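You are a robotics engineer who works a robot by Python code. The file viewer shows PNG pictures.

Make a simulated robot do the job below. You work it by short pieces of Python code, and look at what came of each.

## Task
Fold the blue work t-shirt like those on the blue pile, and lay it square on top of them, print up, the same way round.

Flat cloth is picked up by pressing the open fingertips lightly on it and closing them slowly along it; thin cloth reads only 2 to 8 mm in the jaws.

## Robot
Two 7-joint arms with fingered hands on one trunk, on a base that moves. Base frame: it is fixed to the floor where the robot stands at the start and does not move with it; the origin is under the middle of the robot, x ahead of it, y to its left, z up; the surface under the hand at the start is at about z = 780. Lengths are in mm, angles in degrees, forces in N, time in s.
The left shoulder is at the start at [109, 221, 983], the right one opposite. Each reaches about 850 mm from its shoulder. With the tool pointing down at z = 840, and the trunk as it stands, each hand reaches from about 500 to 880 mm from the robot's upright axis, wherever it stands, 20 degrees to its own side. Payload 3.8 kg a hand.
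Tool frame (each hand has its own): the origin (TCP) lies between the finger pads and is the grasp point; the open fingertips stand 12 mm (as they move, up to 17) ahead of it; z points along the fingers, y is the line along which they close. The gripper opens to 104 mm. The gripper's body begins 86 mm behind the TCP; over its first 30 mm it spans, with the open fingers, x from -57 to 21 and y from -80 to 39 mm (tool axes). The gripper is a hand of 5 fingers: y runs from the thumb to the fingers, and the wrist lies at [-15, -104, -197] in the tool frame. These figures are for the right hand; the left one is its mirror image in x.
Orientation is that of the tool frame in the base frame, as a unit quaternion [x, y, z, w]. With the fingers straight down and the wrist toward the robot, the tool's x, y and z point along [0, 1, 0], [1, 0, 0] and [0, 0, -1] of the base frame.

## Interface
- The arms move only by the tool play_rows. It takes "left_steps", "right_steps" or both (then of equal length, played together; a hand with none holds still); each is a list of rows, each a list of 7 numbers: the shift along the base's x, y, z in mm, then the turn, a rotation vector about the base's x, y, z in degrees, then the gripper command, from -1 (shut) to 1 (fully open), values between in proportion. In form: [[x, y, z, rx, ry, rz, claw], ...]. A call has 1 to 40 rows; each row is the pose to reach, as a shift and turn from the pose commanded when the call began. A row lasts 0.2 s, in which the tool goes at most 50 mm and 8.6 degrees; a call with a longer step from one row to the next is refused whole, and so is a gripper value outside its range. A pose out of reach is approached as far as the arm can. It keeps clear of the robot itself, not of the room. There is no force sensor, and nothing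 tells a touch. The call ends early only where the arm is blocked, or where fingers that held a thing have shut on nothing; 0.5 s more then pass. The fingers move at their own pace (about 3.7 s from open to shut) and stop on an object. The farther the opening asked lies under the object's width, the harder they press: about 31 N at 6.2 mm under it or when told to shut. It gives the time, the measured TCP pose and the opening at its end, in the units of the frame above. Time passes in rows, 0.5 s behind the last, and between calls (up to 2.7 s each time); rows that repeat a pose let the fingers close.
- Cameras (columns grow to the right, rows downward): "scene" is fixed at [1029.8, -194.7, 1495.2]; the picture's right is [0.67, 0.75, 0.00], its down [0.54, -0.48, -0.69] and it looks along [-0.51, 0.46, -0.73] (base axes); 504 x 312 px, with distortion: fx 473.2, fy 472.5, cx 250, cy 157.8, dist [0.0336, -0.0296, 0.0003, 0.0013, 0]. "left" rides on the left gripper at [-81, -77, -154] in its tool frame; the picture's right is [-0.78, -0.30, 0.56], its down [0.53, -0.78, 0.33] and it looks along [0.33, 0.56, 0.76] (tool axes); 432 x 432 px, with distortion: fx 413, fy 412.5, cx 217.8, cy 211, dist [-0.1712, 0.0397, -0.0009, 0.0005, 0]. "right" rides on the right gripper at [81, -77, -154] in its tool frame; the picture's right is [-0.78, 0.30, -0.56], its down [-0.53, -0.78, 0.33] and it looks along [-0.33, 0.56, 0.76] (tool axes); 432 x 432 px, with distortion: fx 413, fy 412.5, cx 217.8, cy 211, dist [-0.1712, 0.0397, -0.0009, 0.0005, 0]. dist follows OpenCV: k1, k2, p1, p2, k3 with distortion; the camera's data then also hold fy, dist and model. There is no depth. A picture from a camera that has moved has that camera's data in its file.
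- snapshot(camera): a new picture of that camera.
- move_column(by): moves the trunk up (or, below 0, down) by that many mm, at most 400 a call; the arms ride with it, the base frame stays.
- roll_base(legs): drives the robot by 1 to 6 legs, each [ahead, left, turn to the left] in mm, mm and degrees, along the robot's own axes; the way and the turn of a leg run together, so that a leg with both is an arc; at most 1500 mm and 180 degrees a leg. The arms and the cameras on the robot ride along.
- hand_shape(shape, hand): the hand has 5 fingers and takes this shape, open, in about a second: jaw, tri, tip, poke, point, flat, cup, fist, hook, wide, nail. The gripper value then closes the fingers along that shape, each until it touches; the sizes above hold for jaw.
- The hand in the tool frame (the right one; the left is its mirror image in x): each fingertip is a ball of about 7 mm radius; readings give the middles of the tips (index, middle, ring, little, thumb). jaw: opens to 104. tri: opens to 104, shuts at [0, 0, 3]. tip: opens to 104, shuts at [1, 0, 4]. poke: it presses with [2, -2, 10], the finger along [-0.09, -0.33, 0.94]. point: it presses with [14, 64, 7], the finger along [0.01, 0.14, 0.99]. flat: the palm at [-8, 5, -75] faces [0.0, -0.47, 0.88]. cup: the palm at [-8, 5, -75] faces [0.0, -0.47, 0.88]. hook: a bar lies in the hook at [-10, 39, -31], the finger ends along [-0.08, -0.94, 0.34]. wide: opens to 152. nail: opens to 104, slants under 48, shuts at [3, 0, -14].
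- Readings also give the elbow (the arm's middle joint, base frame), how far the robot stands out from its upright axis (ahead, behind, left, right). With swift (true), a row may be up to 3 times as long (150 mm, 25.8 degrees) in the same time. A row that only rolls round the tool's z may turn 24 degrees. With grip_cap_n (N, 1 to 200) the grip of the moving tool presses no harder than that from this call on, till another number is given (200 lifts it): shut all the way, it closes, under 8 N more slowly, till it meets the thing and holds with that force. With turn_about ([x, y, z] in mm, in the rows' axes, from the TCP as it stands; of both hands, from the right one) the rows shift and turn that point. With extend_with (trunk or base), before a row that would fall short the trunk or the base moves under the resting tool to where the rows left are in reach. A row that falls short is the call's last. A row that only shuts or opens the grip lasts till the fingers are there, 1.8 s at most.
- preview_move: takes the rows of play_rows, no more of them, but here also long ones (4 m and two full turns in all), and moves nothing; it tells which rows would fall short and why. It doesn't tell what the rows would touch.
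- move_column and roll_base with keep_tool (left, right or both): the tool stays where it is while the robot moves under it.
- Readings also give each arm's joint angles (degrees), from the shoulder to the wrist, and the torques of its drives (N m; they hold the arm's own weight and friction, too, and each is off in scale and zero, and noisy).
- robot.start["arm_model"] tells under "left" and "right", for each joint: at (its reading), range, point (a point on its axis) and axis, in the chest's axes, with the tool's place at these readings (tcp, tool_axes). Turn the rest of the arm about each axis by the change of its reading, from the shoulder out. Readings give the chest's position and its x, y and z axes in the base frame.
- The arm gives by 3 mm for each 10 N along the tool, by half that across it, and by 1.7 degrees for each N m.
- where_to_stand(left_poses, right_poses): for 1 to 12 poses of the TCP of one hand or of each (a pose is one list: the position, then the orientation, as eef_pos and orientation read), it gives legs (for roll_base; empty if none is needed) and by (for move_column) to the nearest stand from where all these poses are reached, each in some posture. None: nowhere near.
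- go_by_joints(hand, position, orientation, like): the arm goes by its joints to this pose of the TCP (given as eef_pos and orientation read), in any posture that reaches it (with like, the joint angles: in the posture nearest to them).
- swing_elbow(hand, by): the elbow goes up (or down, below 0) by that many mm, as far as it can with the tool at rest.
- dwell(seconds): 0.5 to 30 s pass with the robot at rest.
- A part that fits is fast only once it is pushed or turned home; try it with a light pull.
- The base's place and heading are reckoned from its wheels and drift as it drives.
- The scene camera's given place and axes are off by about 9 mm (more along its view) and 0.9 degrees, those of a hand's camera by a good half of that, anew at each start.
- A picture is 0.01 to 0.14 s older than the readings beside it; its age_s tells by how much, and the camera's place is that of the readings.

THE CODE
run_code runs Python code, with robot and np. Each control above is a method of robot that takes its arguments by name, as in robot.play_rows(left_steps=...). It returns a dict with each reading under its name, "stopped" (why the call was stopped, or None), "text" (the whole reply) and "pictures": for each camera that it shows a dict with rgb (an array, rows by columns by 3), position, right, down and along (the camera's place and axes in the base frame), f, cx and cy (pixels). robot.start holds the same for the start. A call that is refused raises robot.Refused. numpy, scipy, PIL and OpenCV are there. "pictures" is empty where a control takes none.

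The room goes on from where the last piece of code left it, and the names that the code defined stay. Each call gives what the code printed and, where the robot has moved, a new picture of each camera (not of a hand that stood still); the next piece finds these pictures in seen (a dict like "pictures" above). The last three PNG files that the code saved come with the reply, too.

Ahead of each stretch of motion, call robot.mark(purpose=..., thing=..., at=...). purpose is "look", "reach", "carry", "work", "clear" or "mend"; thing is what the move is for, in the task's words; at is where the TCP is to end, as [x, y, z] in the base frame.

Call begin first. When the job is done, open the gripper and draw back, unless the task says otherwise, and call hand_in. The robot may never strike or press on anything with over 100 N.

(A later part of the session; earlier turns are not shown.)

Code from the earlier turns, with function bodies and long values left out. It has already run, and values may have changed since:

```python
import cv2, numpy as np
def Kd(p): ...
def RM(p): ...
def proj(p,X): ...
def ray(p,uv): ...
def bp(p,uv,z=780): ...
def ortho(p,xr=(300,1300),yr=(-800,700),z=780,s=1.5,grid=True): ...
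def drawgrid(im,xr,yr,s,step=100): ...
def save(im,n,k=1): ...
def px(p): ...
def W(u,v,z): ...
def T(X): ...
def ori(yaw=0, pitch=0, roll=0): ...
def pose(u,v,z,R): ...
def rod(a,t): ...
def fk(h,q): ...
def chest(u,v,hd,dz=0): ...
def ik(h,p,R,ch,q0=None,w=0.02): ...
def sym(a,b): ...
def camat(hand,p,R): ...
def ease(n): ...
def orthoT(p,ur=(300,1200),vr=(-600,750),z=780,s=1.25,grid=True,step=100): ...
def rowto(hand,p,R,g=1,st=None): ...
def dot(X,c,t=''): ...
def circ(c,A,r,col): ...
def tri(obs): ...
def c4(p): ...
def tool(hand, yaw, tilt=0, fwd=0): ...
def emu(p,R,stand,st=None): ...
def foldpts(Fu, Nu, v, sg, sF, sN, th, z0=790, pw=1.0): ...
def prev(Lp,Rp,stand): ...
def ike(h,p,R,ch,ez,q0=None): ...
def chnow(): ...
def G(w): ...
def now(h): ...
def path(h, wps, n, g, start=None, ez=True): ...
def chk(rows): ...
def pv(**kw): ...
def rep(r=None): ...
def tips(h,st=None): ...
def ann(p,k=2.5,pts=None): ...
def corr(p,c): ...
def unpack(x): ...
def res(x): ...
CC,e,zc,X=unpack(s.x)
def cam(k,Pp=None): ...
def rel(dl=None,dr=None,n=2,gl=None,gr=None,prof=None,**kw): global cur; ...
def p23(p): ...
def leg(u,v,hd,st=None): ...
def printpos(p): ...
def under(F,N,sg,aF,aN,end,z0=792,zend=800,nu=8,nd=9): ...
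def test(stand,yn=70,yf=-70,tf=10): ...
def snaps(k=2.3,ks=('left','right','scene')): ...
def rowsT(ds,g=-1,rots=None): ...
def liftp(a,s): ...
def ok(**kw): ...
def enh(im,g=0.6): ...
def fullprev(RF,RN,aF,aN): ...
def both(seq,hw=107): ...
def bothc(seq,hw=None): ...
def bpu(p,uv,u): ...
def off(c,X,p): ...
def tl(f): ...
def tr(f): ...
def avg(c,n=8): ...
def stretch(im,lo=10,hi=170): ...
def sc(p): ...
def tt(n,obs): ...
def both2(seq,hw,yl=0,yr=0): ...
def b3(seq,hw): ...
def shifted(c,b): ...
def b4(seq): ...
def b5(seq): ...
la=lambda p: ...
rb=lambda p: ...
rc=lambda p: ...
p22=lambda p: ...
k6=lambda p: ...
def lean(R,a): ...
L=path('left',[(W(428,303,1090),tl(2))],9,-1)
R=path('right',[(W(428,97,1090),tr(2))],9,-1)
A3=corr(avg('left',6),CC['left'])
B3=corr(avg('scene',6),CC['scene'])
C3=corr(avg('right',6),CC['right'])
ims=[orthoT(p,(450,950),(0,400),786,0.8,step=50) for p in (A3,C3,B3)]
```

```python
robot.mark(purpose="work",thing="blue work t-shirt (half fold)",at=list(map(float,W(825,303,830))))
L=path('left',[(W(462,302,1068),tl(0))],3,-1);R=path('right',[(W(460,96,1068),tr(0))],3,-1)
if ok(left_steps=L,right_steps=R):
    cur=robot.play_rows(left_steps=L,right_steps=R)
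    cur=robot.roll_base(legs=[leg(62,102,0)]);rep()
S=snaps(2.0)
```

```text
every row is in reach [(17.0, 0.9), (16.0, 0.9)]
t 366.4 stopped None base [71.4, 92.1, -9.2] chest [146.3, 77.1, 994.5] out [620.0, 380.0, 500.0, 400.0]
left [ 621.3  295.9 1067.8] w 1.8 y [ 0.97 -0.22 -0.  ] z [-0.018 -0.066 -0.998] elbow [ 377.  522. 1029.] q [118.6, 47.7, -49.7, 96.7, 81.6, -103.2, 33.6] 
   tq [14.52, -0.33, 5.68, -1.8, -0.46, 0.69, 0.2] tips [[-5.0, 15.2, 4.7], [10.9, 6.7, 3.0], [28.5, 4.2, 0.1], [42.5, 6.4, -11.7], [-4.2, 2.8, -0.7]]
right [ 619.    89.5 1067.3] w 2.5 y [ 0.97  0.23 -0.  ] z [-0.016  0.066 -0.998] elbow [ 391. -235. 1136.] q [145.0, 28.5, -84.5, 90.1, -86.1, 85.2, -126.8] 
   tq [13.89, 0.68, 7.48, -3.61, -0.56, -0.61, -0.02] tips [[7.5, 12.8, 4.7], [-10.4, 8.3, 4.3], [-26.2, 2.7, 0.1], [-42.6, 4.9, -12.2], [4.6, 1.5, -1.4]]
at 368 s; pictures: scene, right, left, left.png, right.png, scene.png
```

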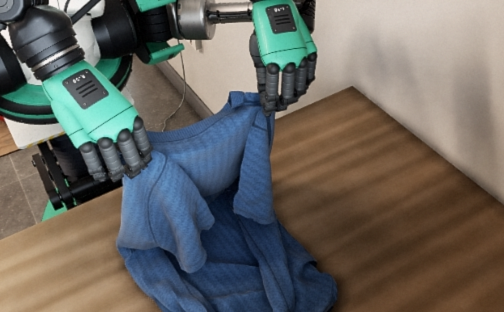

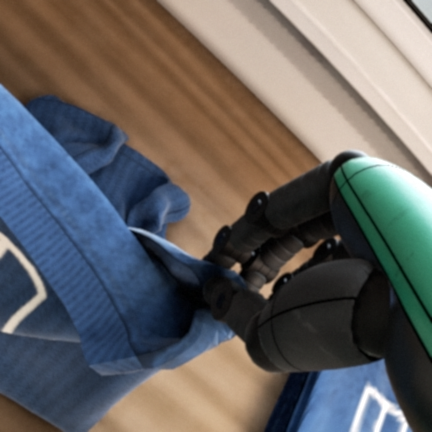

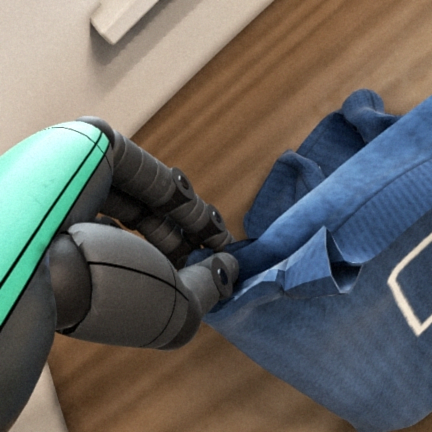

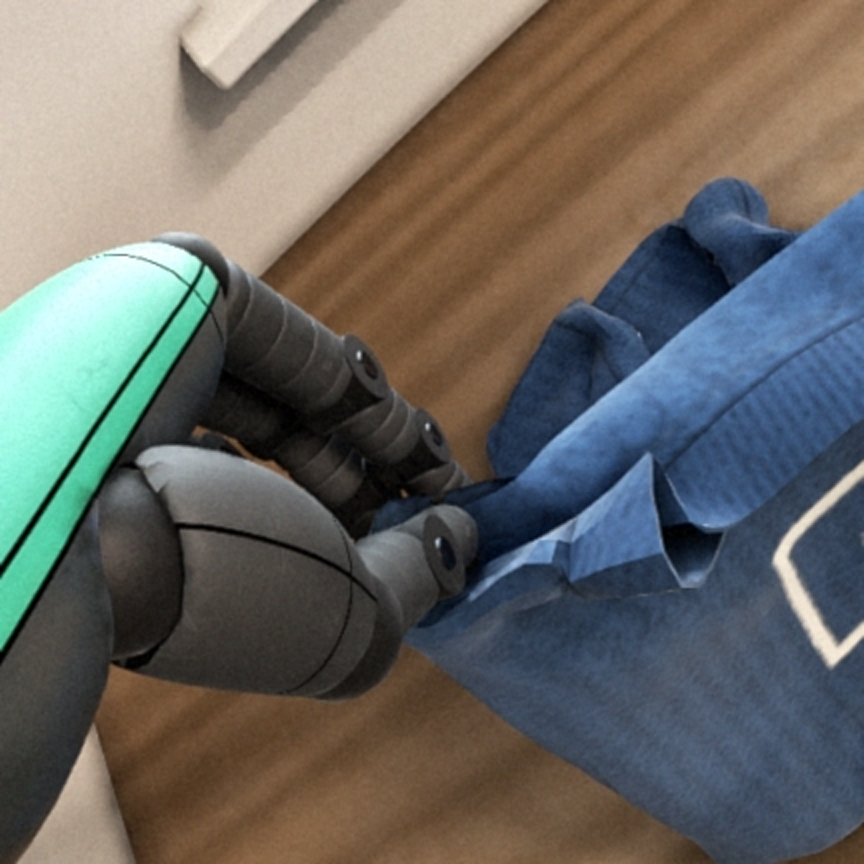

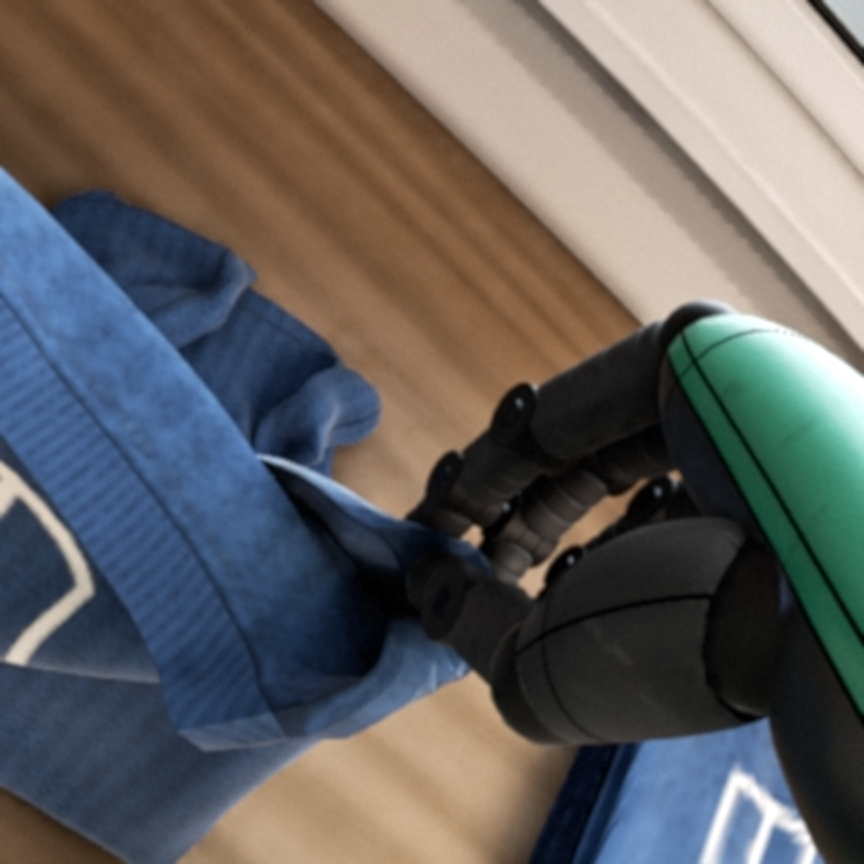

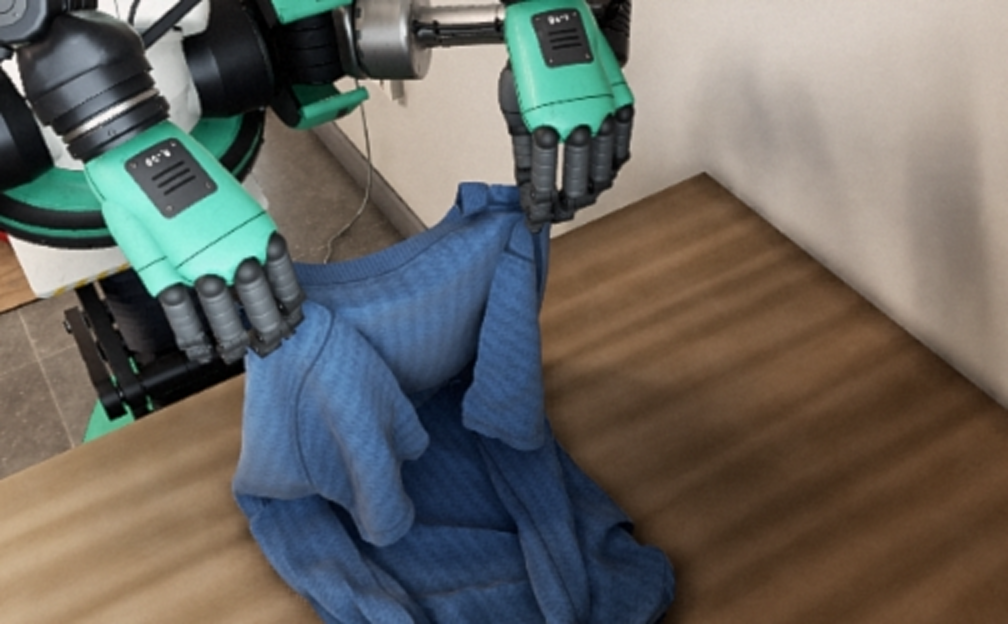

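```python
B4=corr(avg('scene',16),CC['scene']);A4=corr(avg('left',6),CC['left']);C4=corr(avg('right',6),CC['right'])
im=stretch(B4['f32'][80:312,100:350],5,170)
save(im,'z.png',5)
print(T(B4['position']))
print(T(tips('left')).round(0),T(tips('right')).round(0))
for n,uv in dict(Lsh=(254,127),Lc1=(232,212),Lc2=(272,223),Rsh=(165,155),Rc1=(214,220),Rc2=(193,272),Rarm=(155,247),Rside=(117,245)).items():
    print(n,[T(bp(B4,[uv],z))[0].round(0).tolist() for z in (1050,1000,950,900,850,800)])
ims=[orthoT(p,(450,950),(0,400),786,0.8,step=50) for p in (A4,C4)]
save(stretch(np.hstack(ims),0,220),'o.png')
```

```text
[1052.23405572  -22.59367559 1500.82233116]
[[ 635.  287. 1063.]
 [ 630.  305. 1064.]
 [ 632.  323. 1066.]
 [ 637.  337. 1077.]
 [ 623.  291. 1069.]] [[ 630.  100. 1063.]
 [ 629.   82. 1062.]
 [ 628.   65. 1065.]
 [ 634.   48. 1077.]
 [ 619.   94. 1069.]]
Lsh [[648.0, 252.0, 1050.0], [603.0, 283.0, 1000.0], [558.0, 313.0, 950.0], [513.0, 344.0, 900.0], [468.0, 374.0, 850.0], [423.0, 405.0, 800.0]]
Lc1 [[757.0, 148.0, 1050.0], [724.0, 167.0, 1000.0], [691.0, 186.0, 950.0], [659.0, 205.0, 900.0], [626.0, 223.0, 850.0], [593.0, 242.0, 800.0]]
Lc2 [[796.0, 178.0, 1050.0], [767.0, 200.0, 1000.0], [739.0, 223.0, 950.0], [711.0, 245.0, 900.0], [682.0, 267.0, 850.0], [654.0, 290.0, 800.0]]
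Rsh [[628.0, 124.0, 1050.0], [581.0, 140.0, 1000.0], [534.0, 156.0, 950.0], [487.0, 172.0, 900.0], [440.0, 188.0, 850.0], [393.0, 205.0, 800.0]]
Rc1 [[755.0, 124.0, 1050.0], [722.0, 140.0, 1000.0], [689.0, 157.0, 950.0], [656.0, 173.0, 900.0], [623.0, 189.0, 850.0], [590.0, 205.0, 800.0]]
Rc2 [[802.0, 71.0, 1050.0], [774.0, 81.0, 1000.0], [746.0, 92.0, 950.0], [718.0, 102.0, 900.0], [690.0, 112.0, 850.0], [663.0, 123.0, 800.0]]
Rarm [[751.0, 51.0, 1050.0], [717.0, 59.0, 1000.0], [684.0, 67.0, 950.0], [650.0, 75.0, 900.0], [617.0, 83.0, 850.0], [584.0, 91.0, 800.0]]
Rside [[725.0, 16.0, 1050.0], [689.0, 21.0, 1000.0], [652.0, 25.0, 950.0], [616.0, 29.0, 900.0], [580.0, 34.0, 850.0], [544.0, 38.0, 800.0]]
at 369 s; pictures: z.png, o.png
```

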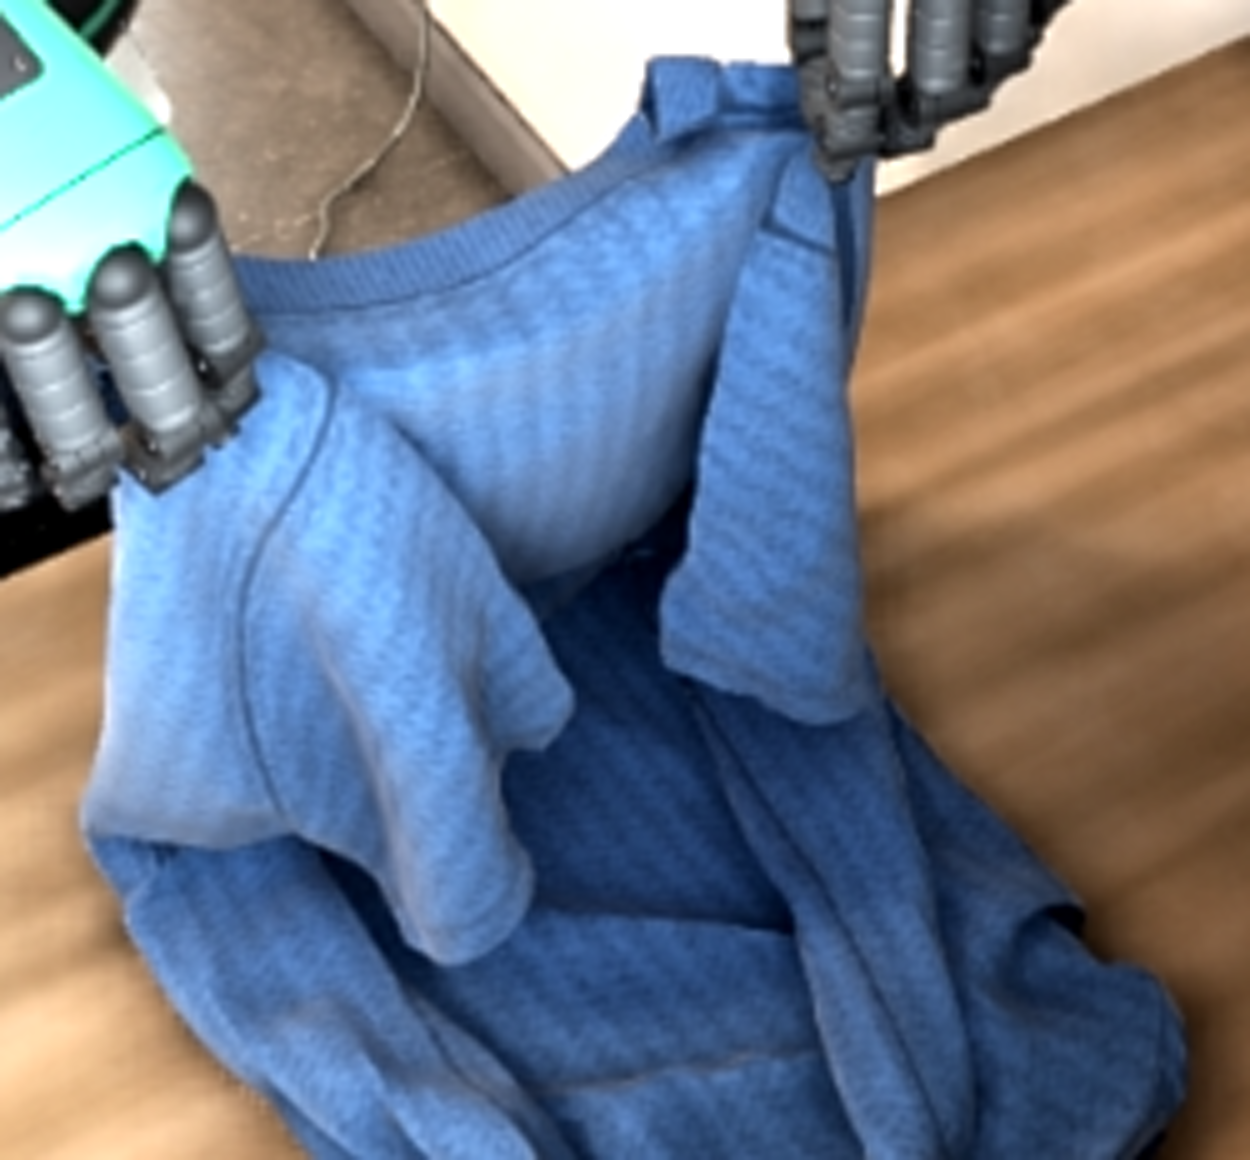

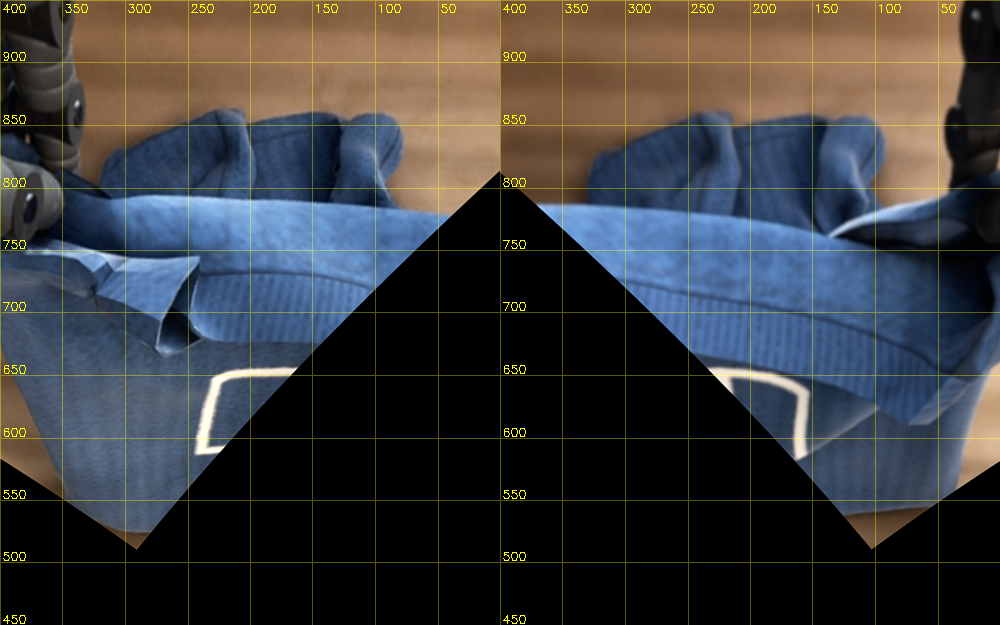

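```python
L=path('left',[(W(680,299,1015),tl(0)),(W(735,301,950),tl(0))],6,-1);R=path('right',[(W(678,92,1015),tr(0)),(W(733,93,950),tr(0))],6,-1)
if ok(left_steps=L,right_steps=R):
    cur=robot.play_rows(left_steps=L,right_steps=R);rep()
S=snaps(2.0)
```

```text
every row is in reach [(33.0, 0.1), (33.0, 0.1)]
t 370.9 stopped None base [71.2, 92.2, -9.2] chest [145.5, 77.0, 994.7] out [730.0, 380.0, 480.0, 370.0]
left [735.  300.7 949.8] w 1.8 y [ 0.97 -0.22 -0.  ] z [-0.018 -0.066 -0.998] elbow [399. 502. 980.] q [106.2, 43.0, -55.1, 84.1, 70.7, -85.9, 23.3] 
   tq [16.88, 0.71, 6.43, 0.26, -0.38, 0.81, 0.21] tips [[-5.0, 15.2, 4.7], [10.9, 6.7, 3.0], [28.5, 4.2, 0.1], [42.5, 6.4, -11.7], [-4.2, 2.8, -0.7]]
right [733.3  92.7 950.8] w 2.5 y [ 0.97  0.23 -0.  ] z [-0.016  0.069 -0.997] elbow [ 432. -207. 1078.] q [130.9, 22.7, -91.1, 76.6, -95.8, 71.0, -134.7] 
   tq [16.47, 0.2, 7.69, -2.11, -0.43, -0.69, -0.01] tips [[7.5, 12.8, 4.7], [-10.4, 8.3, 4.3], [-26.2, 2.7, 0.1], [-42.6, 4.9, -12.2], [4.6, 1.5, -1.4]]
at 371 s; pictures: scene, right, left, left.png, right.png, scene.png
```

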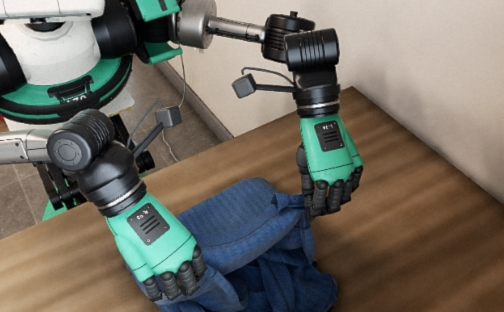

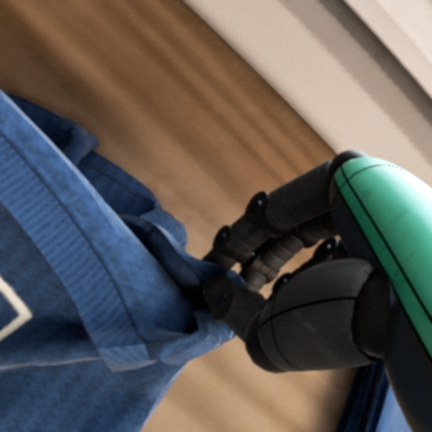

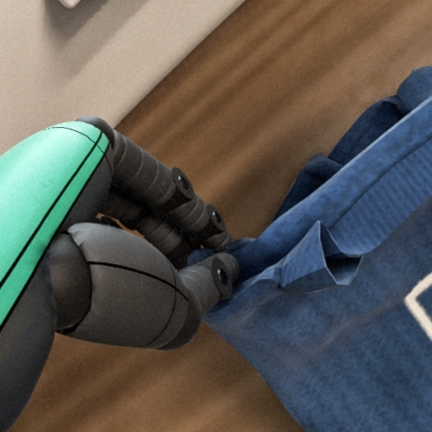

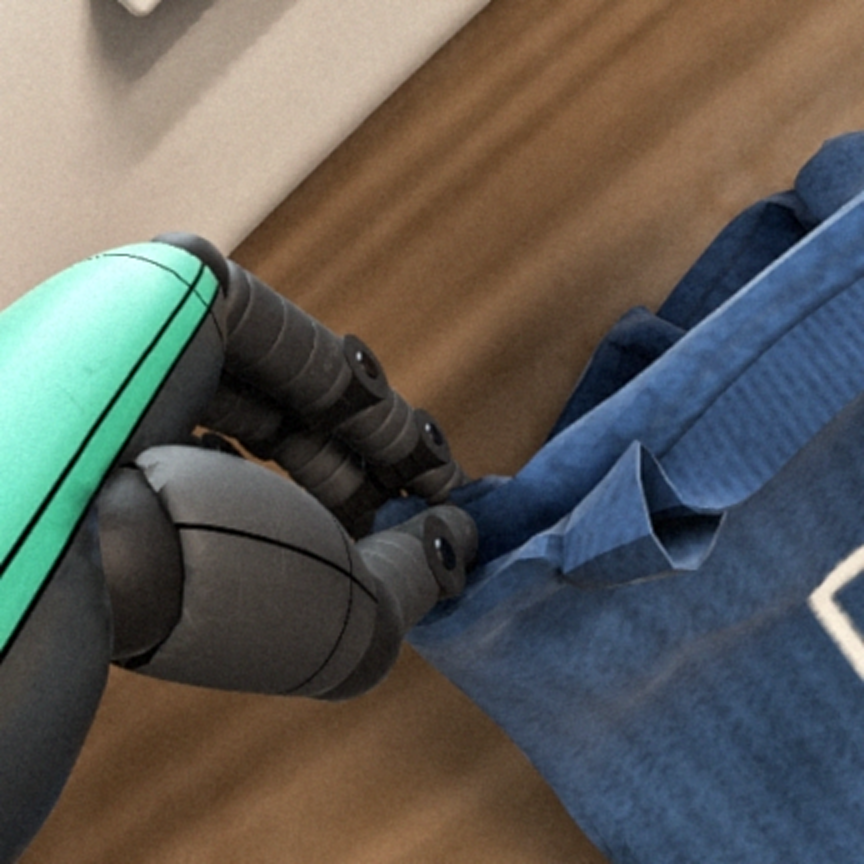

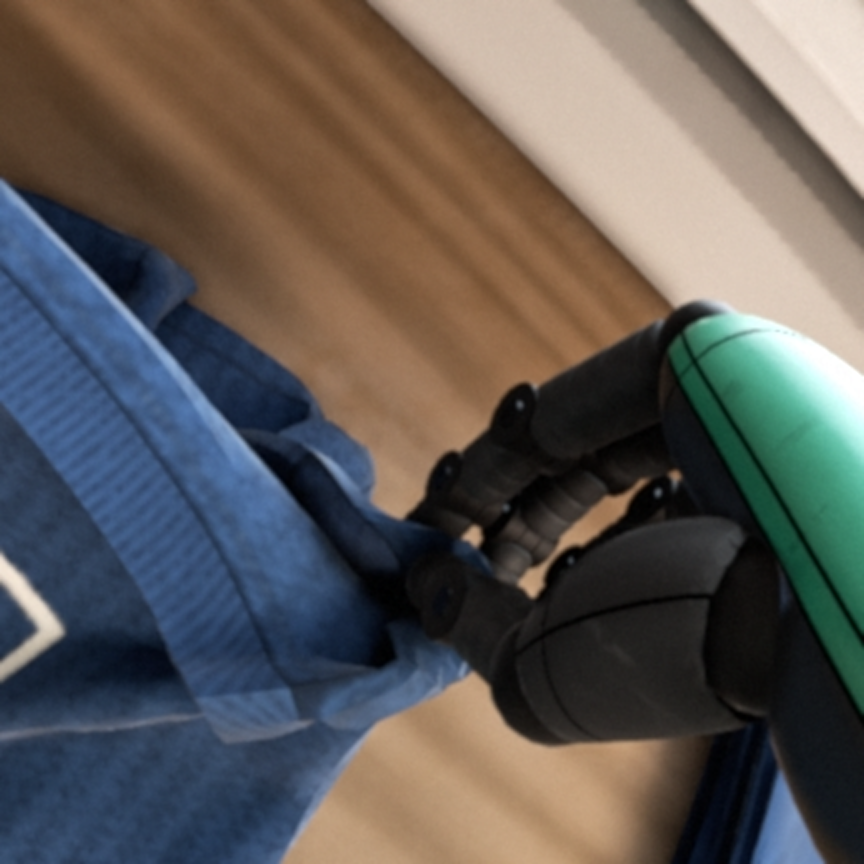

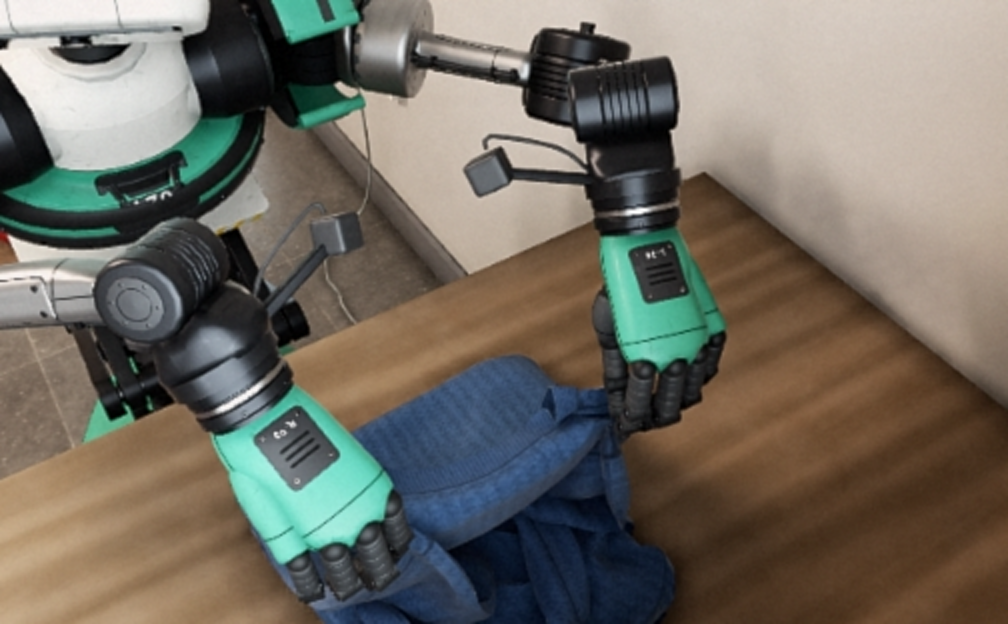

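```python
Bs=cam('scene',S)
print(T(bp(Bs,[(250,178),(235,183),(205,200),(182,213)],800)).round(0))
L=path('left',[(W(778,302,895),tl(-3)),(W(806,303,850),tl(-6))],5,-1);R=path('right',[(W(780,93,895),tr(-3)),(W(812,93,850),tr(-6))],5,-1)
if ok(left_steps=L,right_steps=R):
    cur=robot.play_rows(left_steps=L,right_steps=R);rep()
S=snaps(2.0)
Bs=cam('scene',S)
```

```text
[[542. 316. 800.]
 [537. 284. 800.]
 [541. 215. 800.]
 [544. 164. 800.]]
every row is in reach [(30.0, 1.5), (32.0, 1.5)]
t 372.8 stopped None base [71.2, 92.2, -9.2] chest [145.9, 77.4, 993.8] out [810.0, 380.0, 430.0, 360.0]
left [806.3 302.2 850. ] w 1.8 y [ 0.97 -0.23 -0.1 ] z [-0.119 -0.048 -0.992] elbow [432. 449. 961.] q [103.5, 31.0, -60.5, 59.1, 68.8, -77.2, 11.6] 
   tq [18.75, 1.58, 5.45, 1.64, -0.27, 0.83, 0.24] tips [[-5.0, 15.2, 4.7], [10.9, 6.7, 3.0], [28.5, 4.2, 0.1], [42.5, 6.4, -11.7], [-4.2, 2.8, -0.7]]
right [811.2  93.2 849.7] w 2.5 y [ 0.97  0.23 -0.11] z [-0.119  0.041 -0.992] elbow [ 459. -127. 1022.] q [119.3, 7.1, -92.3, 44.2, -93.2, 65.7, -152.9] 
   tq [19.16, 1.23, 5.42, -1.09, -0.4, -0.88, 0.03] tips [[7.5, 12.8, 4.7], [-10.4, 8.3, 4.3], [-26.2, 2.7, 0.1], [-42.6, 4.9, -12.2], [2.7, 1.1, -1.8]]
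at 373 s; pictures: scene, right, left, left.png, right.png, scene.png
```

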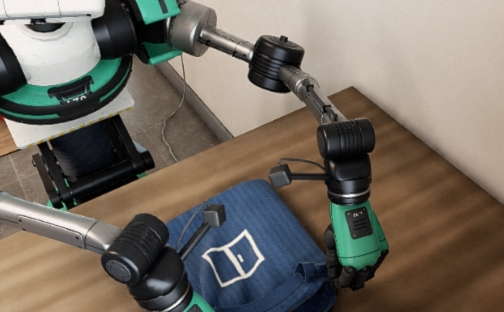

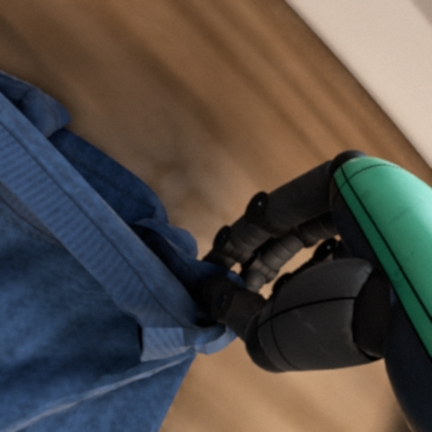

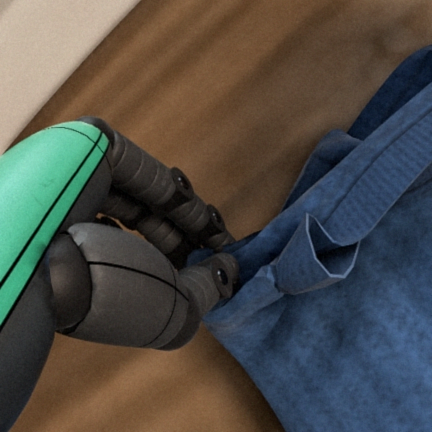

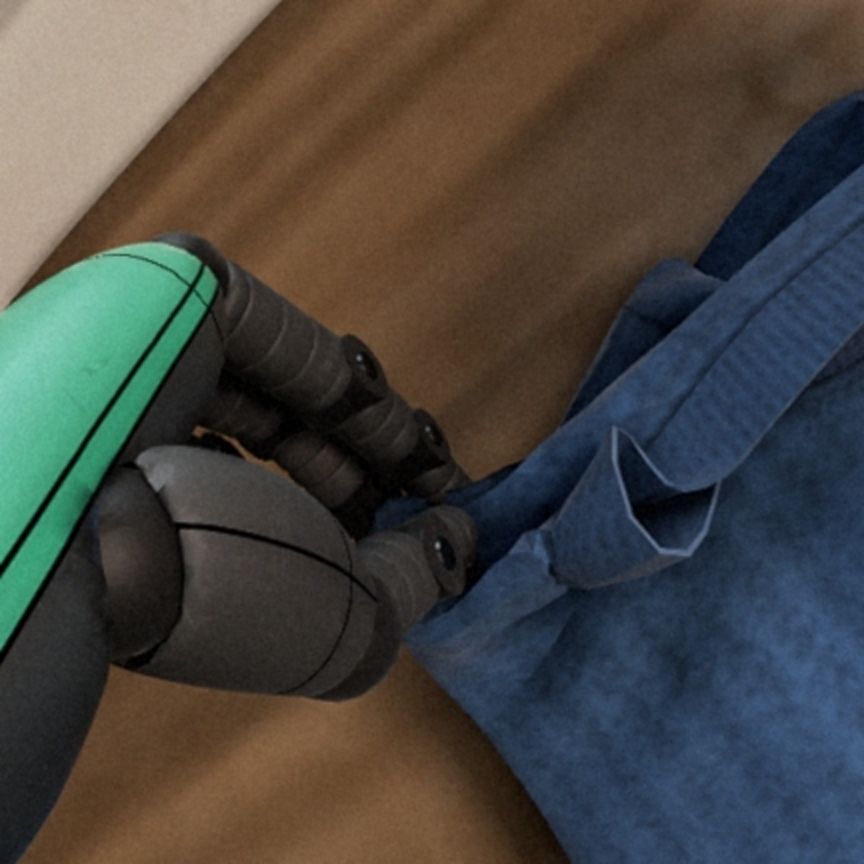

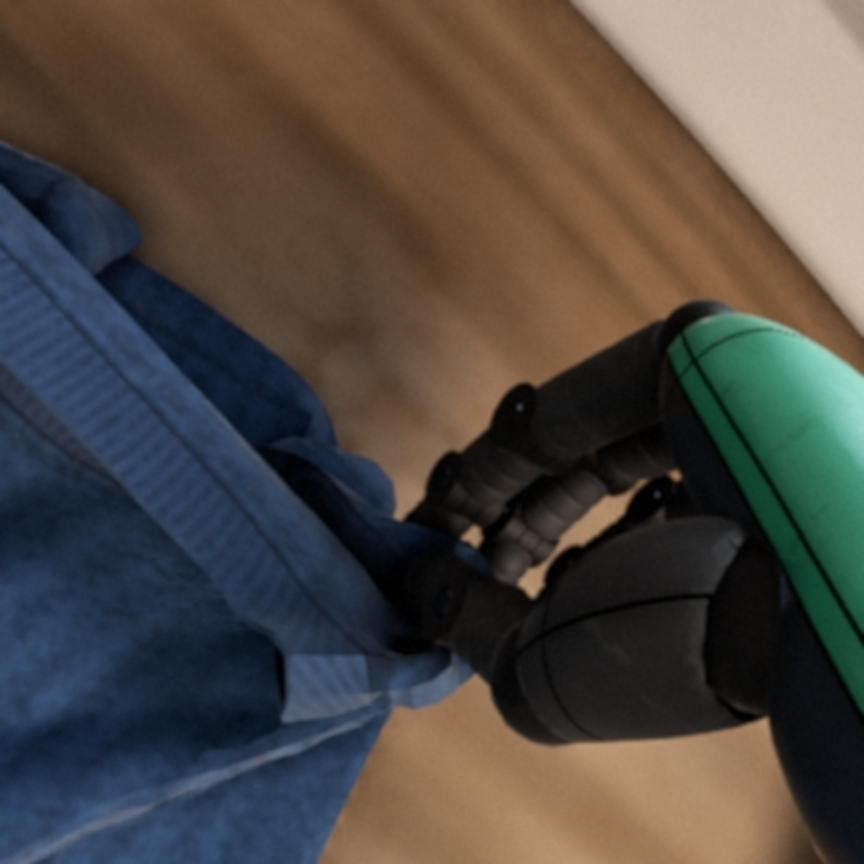

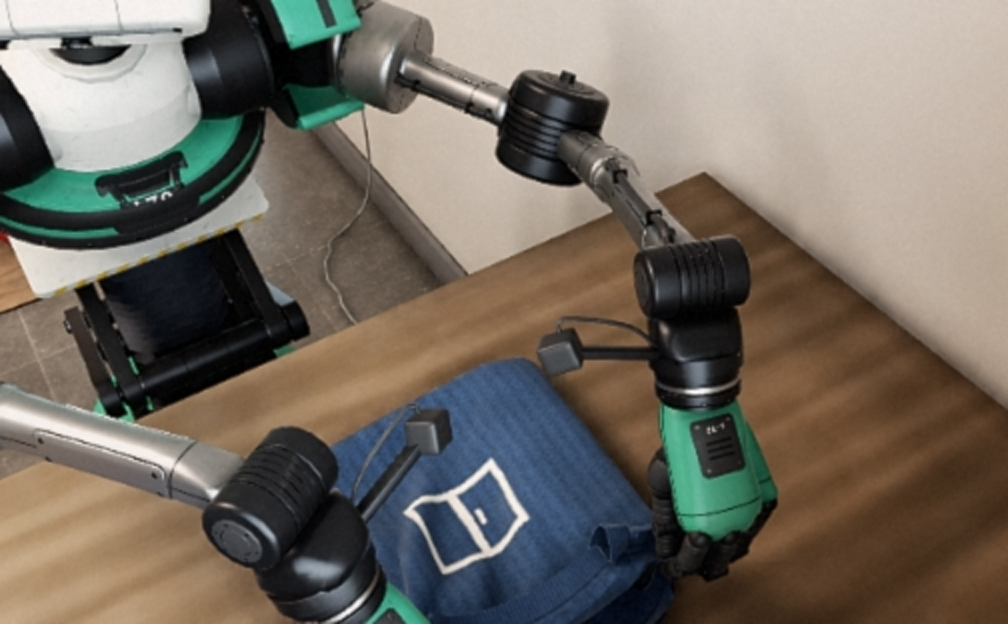

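```python
print('fold',T(bp(Bs,[(250,180),(235,186),(205,202),(172,219)],800)).round(0))
for z in (810,825,840): print(z,'print',T(bp(Bs,[(202.5,255),(246,230),(222,286),(263,259)],z)).round(0).tolist())
ims=[orthoT(cam(k,S),(500,950),(0,400),z,0.8,step=50) for k,z in (('left',786),('right',786),('scene',810))]
save(stretch(np.hstack(ims),0,200),'o.png')
```

```text
fold [[546. 313. 800.]
 [543. 280. 800.]
 [545. 212. 800.]
 [546. 143. 800.]]
810 print [[649.0, 149.0, 810.0], [647.0, 238.0, 810.0], [716.0, 147.0, 810.0], [711.0, 230.0, 810.0]]
825 print [[657.0, 146.0, 825.0], [655.0, 233.0, 825.0], [723.0, 144.0, 825.0], [719.0, 225.0, 825.0]]
840 print [[666.0, 142.0, 840.0], [664.0, 227.0, 840.0], [730.0, 140.0, 840.0], [726.0, 219.0, 840.0]]
at 373 s; pictures: o.png
```

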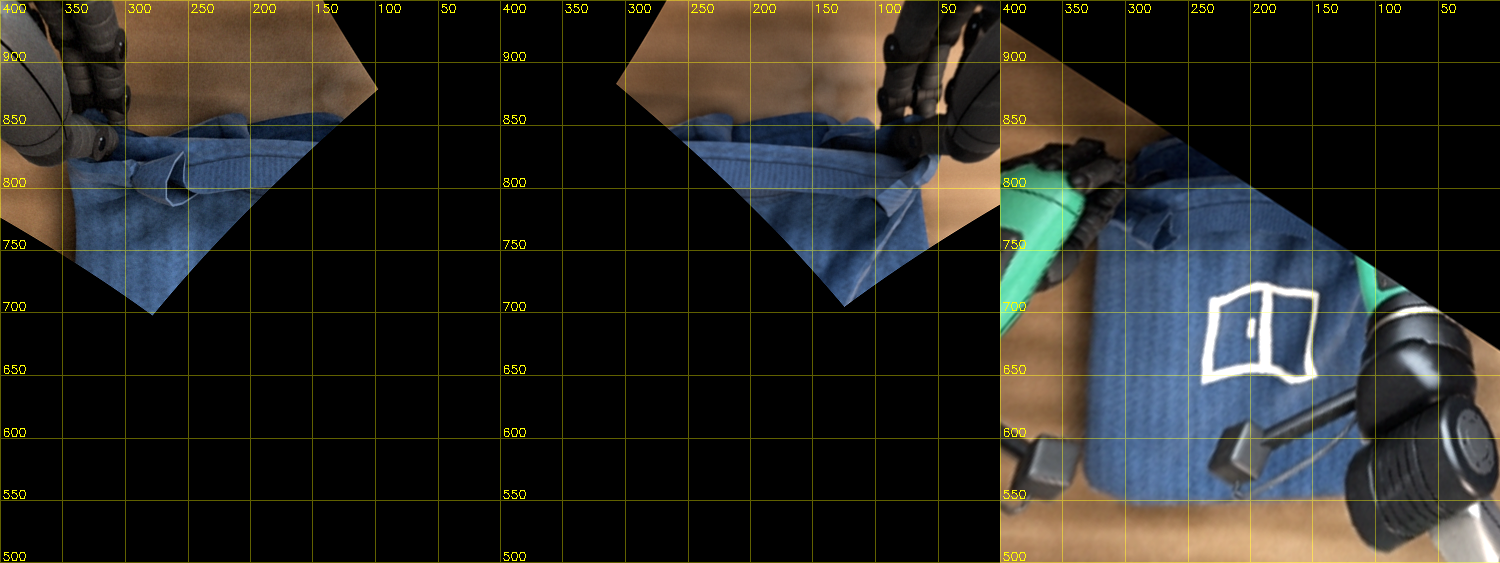

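```python
pl,pr=T(now('left')[0]),T(now('right')[0])
seq=[(815,822,838,-6,0),(822,831,828,-6,0),(826,835,824,-5,8),(836,845,823,-2,16),(852,860,823,2,22),(868,875,826,7,26),(882,888,836,11,28),(890,895,856,14,30)]
L=[rowto('left',W(ul,303,z),tl(f),G(w)) for ul,ur,z,f,w in seq]
R=[rowto('right',W(ur,93,z+3),tr(f),G(w)) for ul,ur,z,f,w in seq]
if ok(left_steps=L,right_steps=R):
    cur=robot.play_rows(left_steps=L,right_steps=R);rep()
S=snaps(2.0)
```

```text
every row is in reach [(22.0, 5.0), (21.0, 5.0)]
t 375.0 stopped None base [71.2, 92.2, -9.2] chest [146.1, 77.3, 993.9] out [890.0, 380.0, 410.0, 360.0]
left [890.2 303.4 855.3] w 29.2 y [ 0.95 -0.2   0.24] z [ 0.22  -0.117 -0.968] elbow [437. 435. 950.] q [101.2, 27.9, -59.2, 51.3, 64.6, -53.5, 7.0] 
   tq [20.59, 0.61, 5.24, 1.9, -0.07, 0.96, 0.18] tips [[-5.8, 22.0, 3.5], [11.5, 21.6, 3.9], [27.6, 21.9, -0.3], [42.9, 23.9, -12.4], [0.3, -22.7, 2.9]]
right [895.2  93.6 858.9] w 28.1 y [0.95 0.2  0.24] z [ 0.22   0.119 -0.968] elbow [ 461. -111. 1007.] q [116.3, 3.9, -94.0, 35.3, -100.9, 43.7, -152.7] 
   tq [20.1, 0.86, 4.23, -1.01, -0.3, -1.12, 0.06] tips [[6.3, 21.5, 3.5], [-10.9, 22.4, 4.1], [-27.1, 22.1, 1.1], [-42.0, 24.8, -12.7], [-0.8, -23.3, 2.8]]
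at 375 s; pictures: scene, right, left, left.png, right.png, scene.png
```

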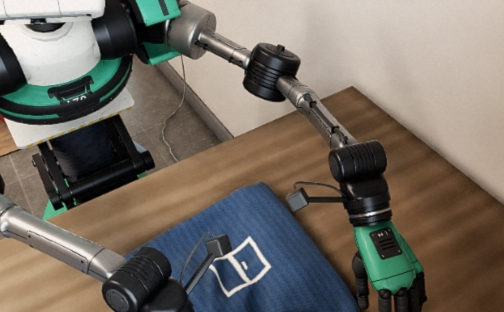

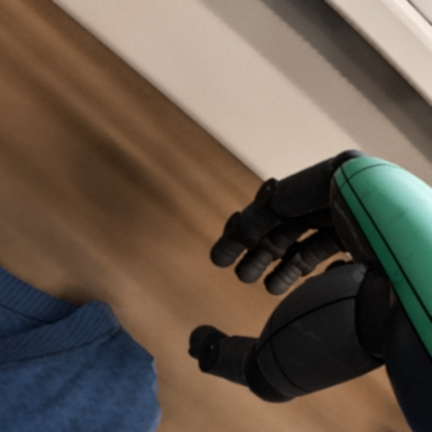

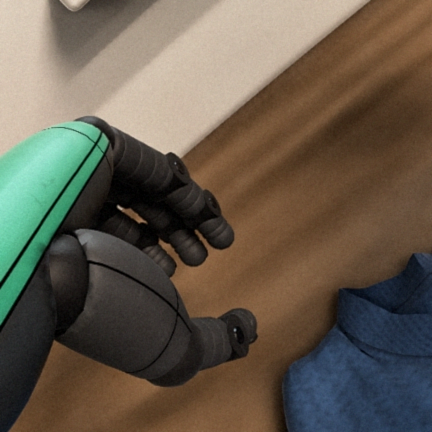

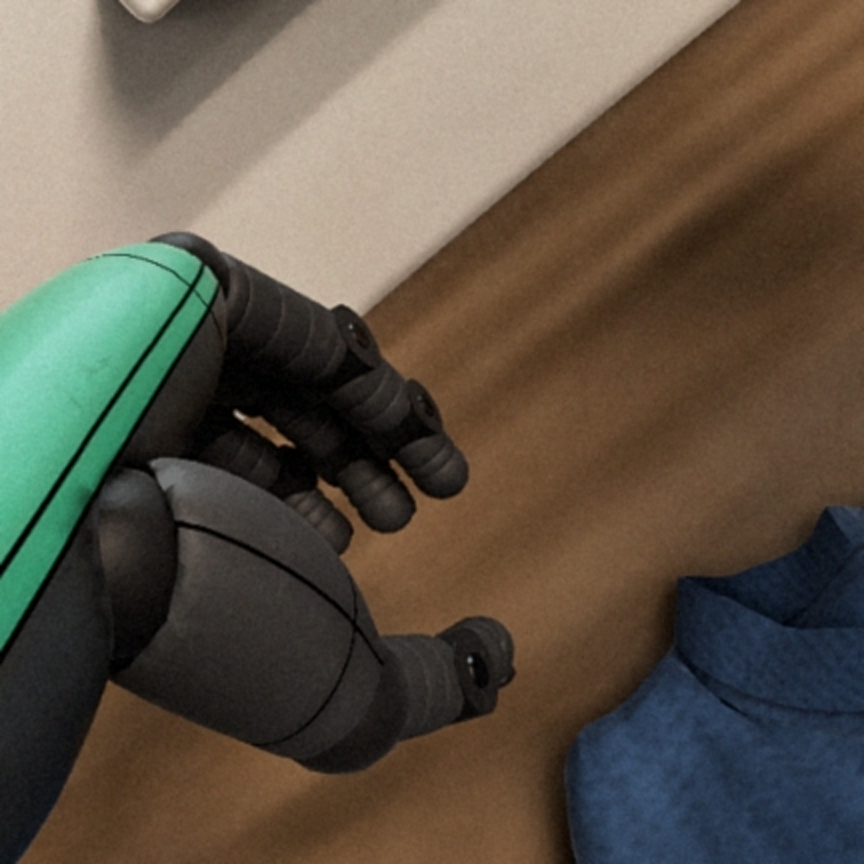

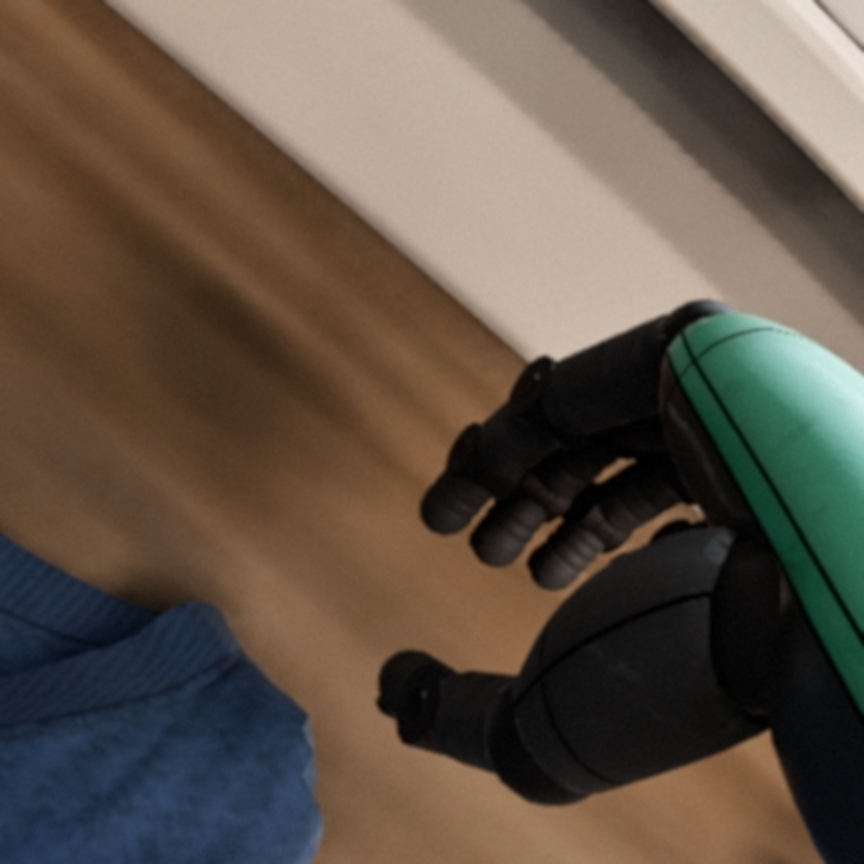

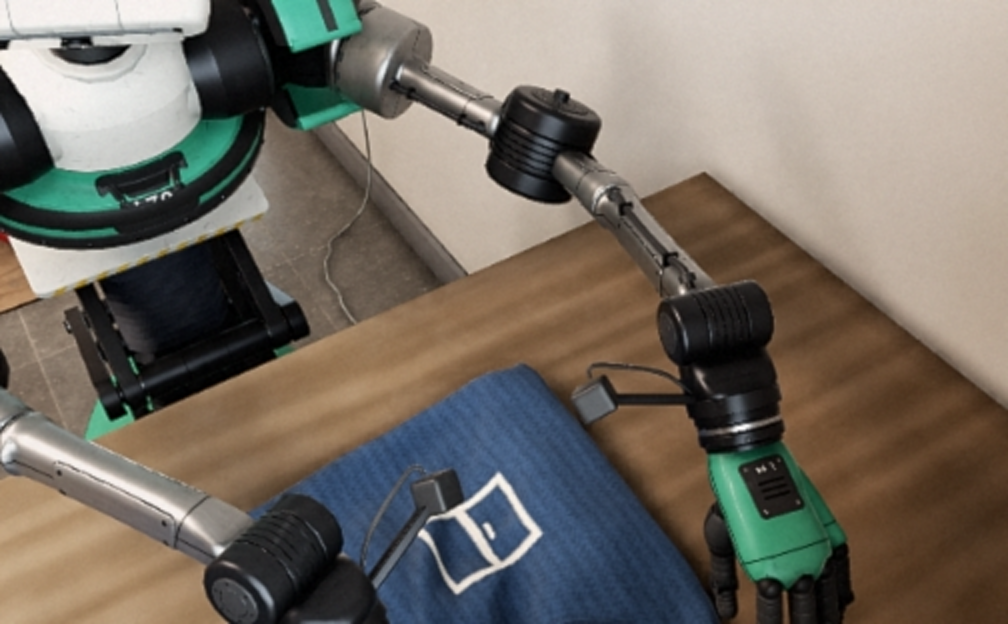

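```python
A5=corr(avg('left',8),CC['left']);B5=corr(avg('scene',8),CC['scene']);C5=corr(avg('right',8),CC['right'])
ims=[orthoT(p,(500,950),(0,400),z,0.8,step=50) for p,z in ((A5,800),(C5,800),(B5,803))]
save(stretch(np.hstack(ims),0,170),'o.png')
save(np.hstack([stretch(A5['f32'][230:,250:],5,110),stretch(C5['f32'][230:,:182],5,110)]),'z.png',3.5)
```

```text
at 375 s; pictures: o.png, z.png
```

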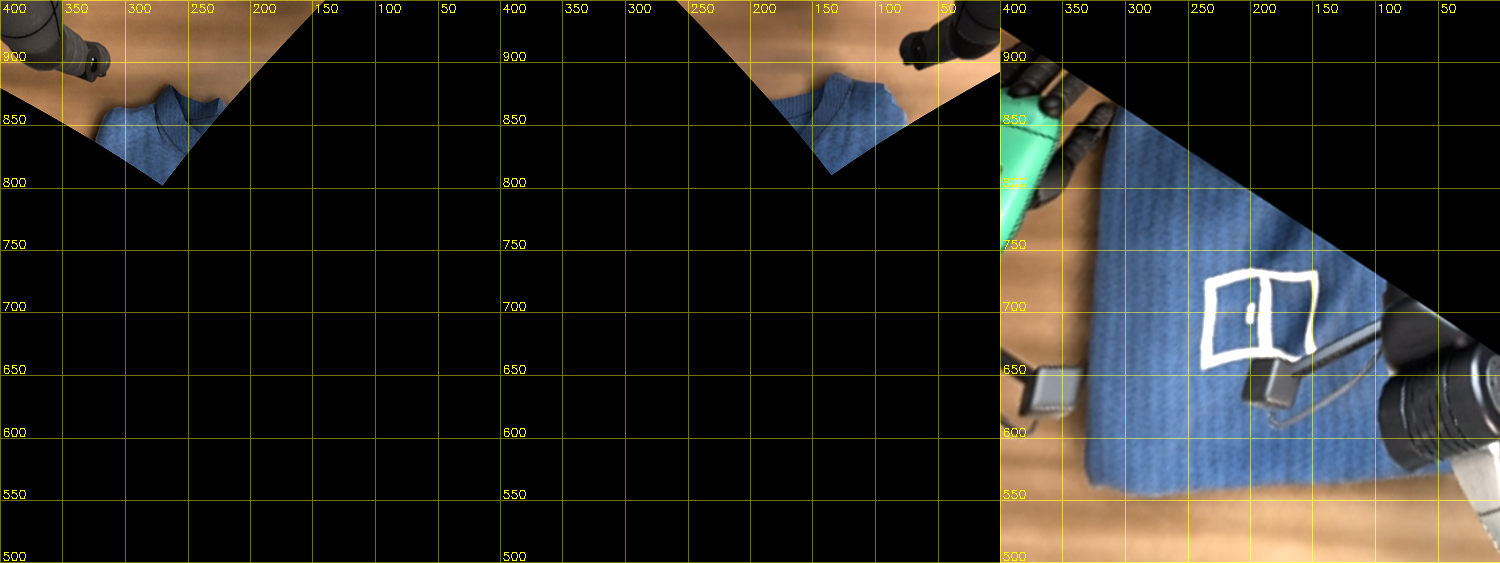

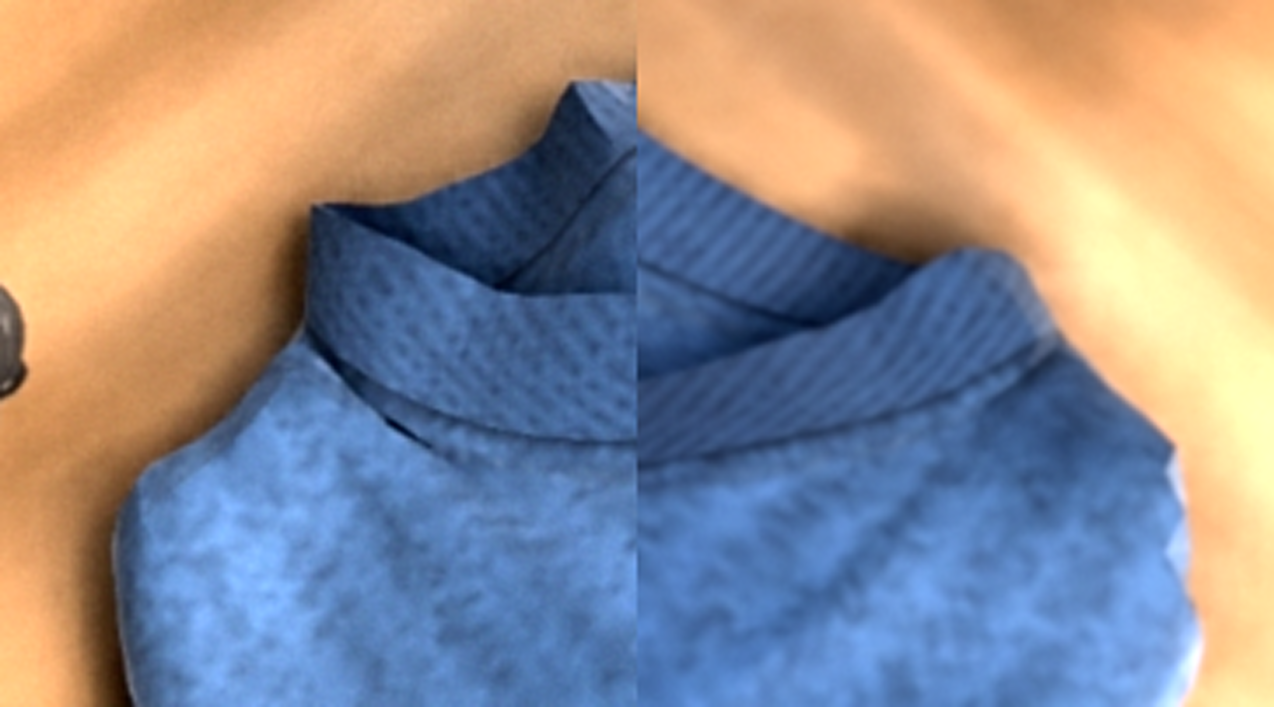

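```python
robot.mark(purpose="look",thing="folded blue work t-shirt",at=list(map(float,W(640,-10,1010))))
L=path('left',[(W(850,298,880),tl(8)),(W(787,290,875),tl(0))],9,np.linspace(G(30),G(72),9))
R=path('right',[(W(840,80,905),tr(8)),(W(640,-10,1010),tool('right',18,0,0))],9,np.linspace(G(30),G(72),9))
if ok(left_steps=L,right_steps=R):
    cur=robot.play_rows(left_steps=L,right_steps=R);rep()
S=snaps(2.0,('right','scene'))
A6=corr(avg('left',6),CC['left']);B6=corr(avg('scene',8),CC['scene']);C6=corr(avg('right',8),CC['right'])
ims=[orthoT(p,(500,950),(0,400),z,0.8,step=50) for p,z in ((A6,803),(C6,800),(B6,800))]
save(stretch(np.hstack(ims),0,200),'o.png')
```

```text
every row is in reach [(15.0, 1.9), (44.0, 2.5)]
t 377.2 stopped None base [71.2, 92.2, -9.2] chest [145.0, 77.4, 995.3] out [800.0, 380.0, 460.0, 480.0]
left [786.3 290.7 875.8] w 72.0 y [ 0.97 -0.23  0.  ] z [-0.012 -0.066 -0.998] elbow [414. 479. 957.] q [101.3, 37.6, -59.2, 74.2, 66.7, -75.4, 19.3] 
   tq [18.3, 0.89, 6.49, 0.98, -0.21, 0.78, 0.22] tips [[-5.6, 42.7, 4.1], [10.6, 43.0, 3.9], [28.1, 43.0, 0.1], [42.8, 45.9, -13.2], [0.4, -44.1, 3.0]]
right [ 639.6  -10.5 1010.4] w 73.4 y [0.95 0.31 0.01] z [ 0.008  0.002 -1.   ] elbow [ 362. -309. 1098.] q [141.6, 45.6, -90.0, 100.6, -88.0, 78.3, -140.0] 
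   tq [12.52, -2.35, 8.02, -3.18, -0.45, -0.69, 0.02] tips [[5.9, 43.1, 4.3], [-11.6, 42.5, 4.0], [-26.7, 43.6, -0.1], [-42.6, 45.4, -12.9], [0.4, -44.2, 3.3]]
at 377 s; pictures: scene, right, left, right.png, scene.png, o.png
```

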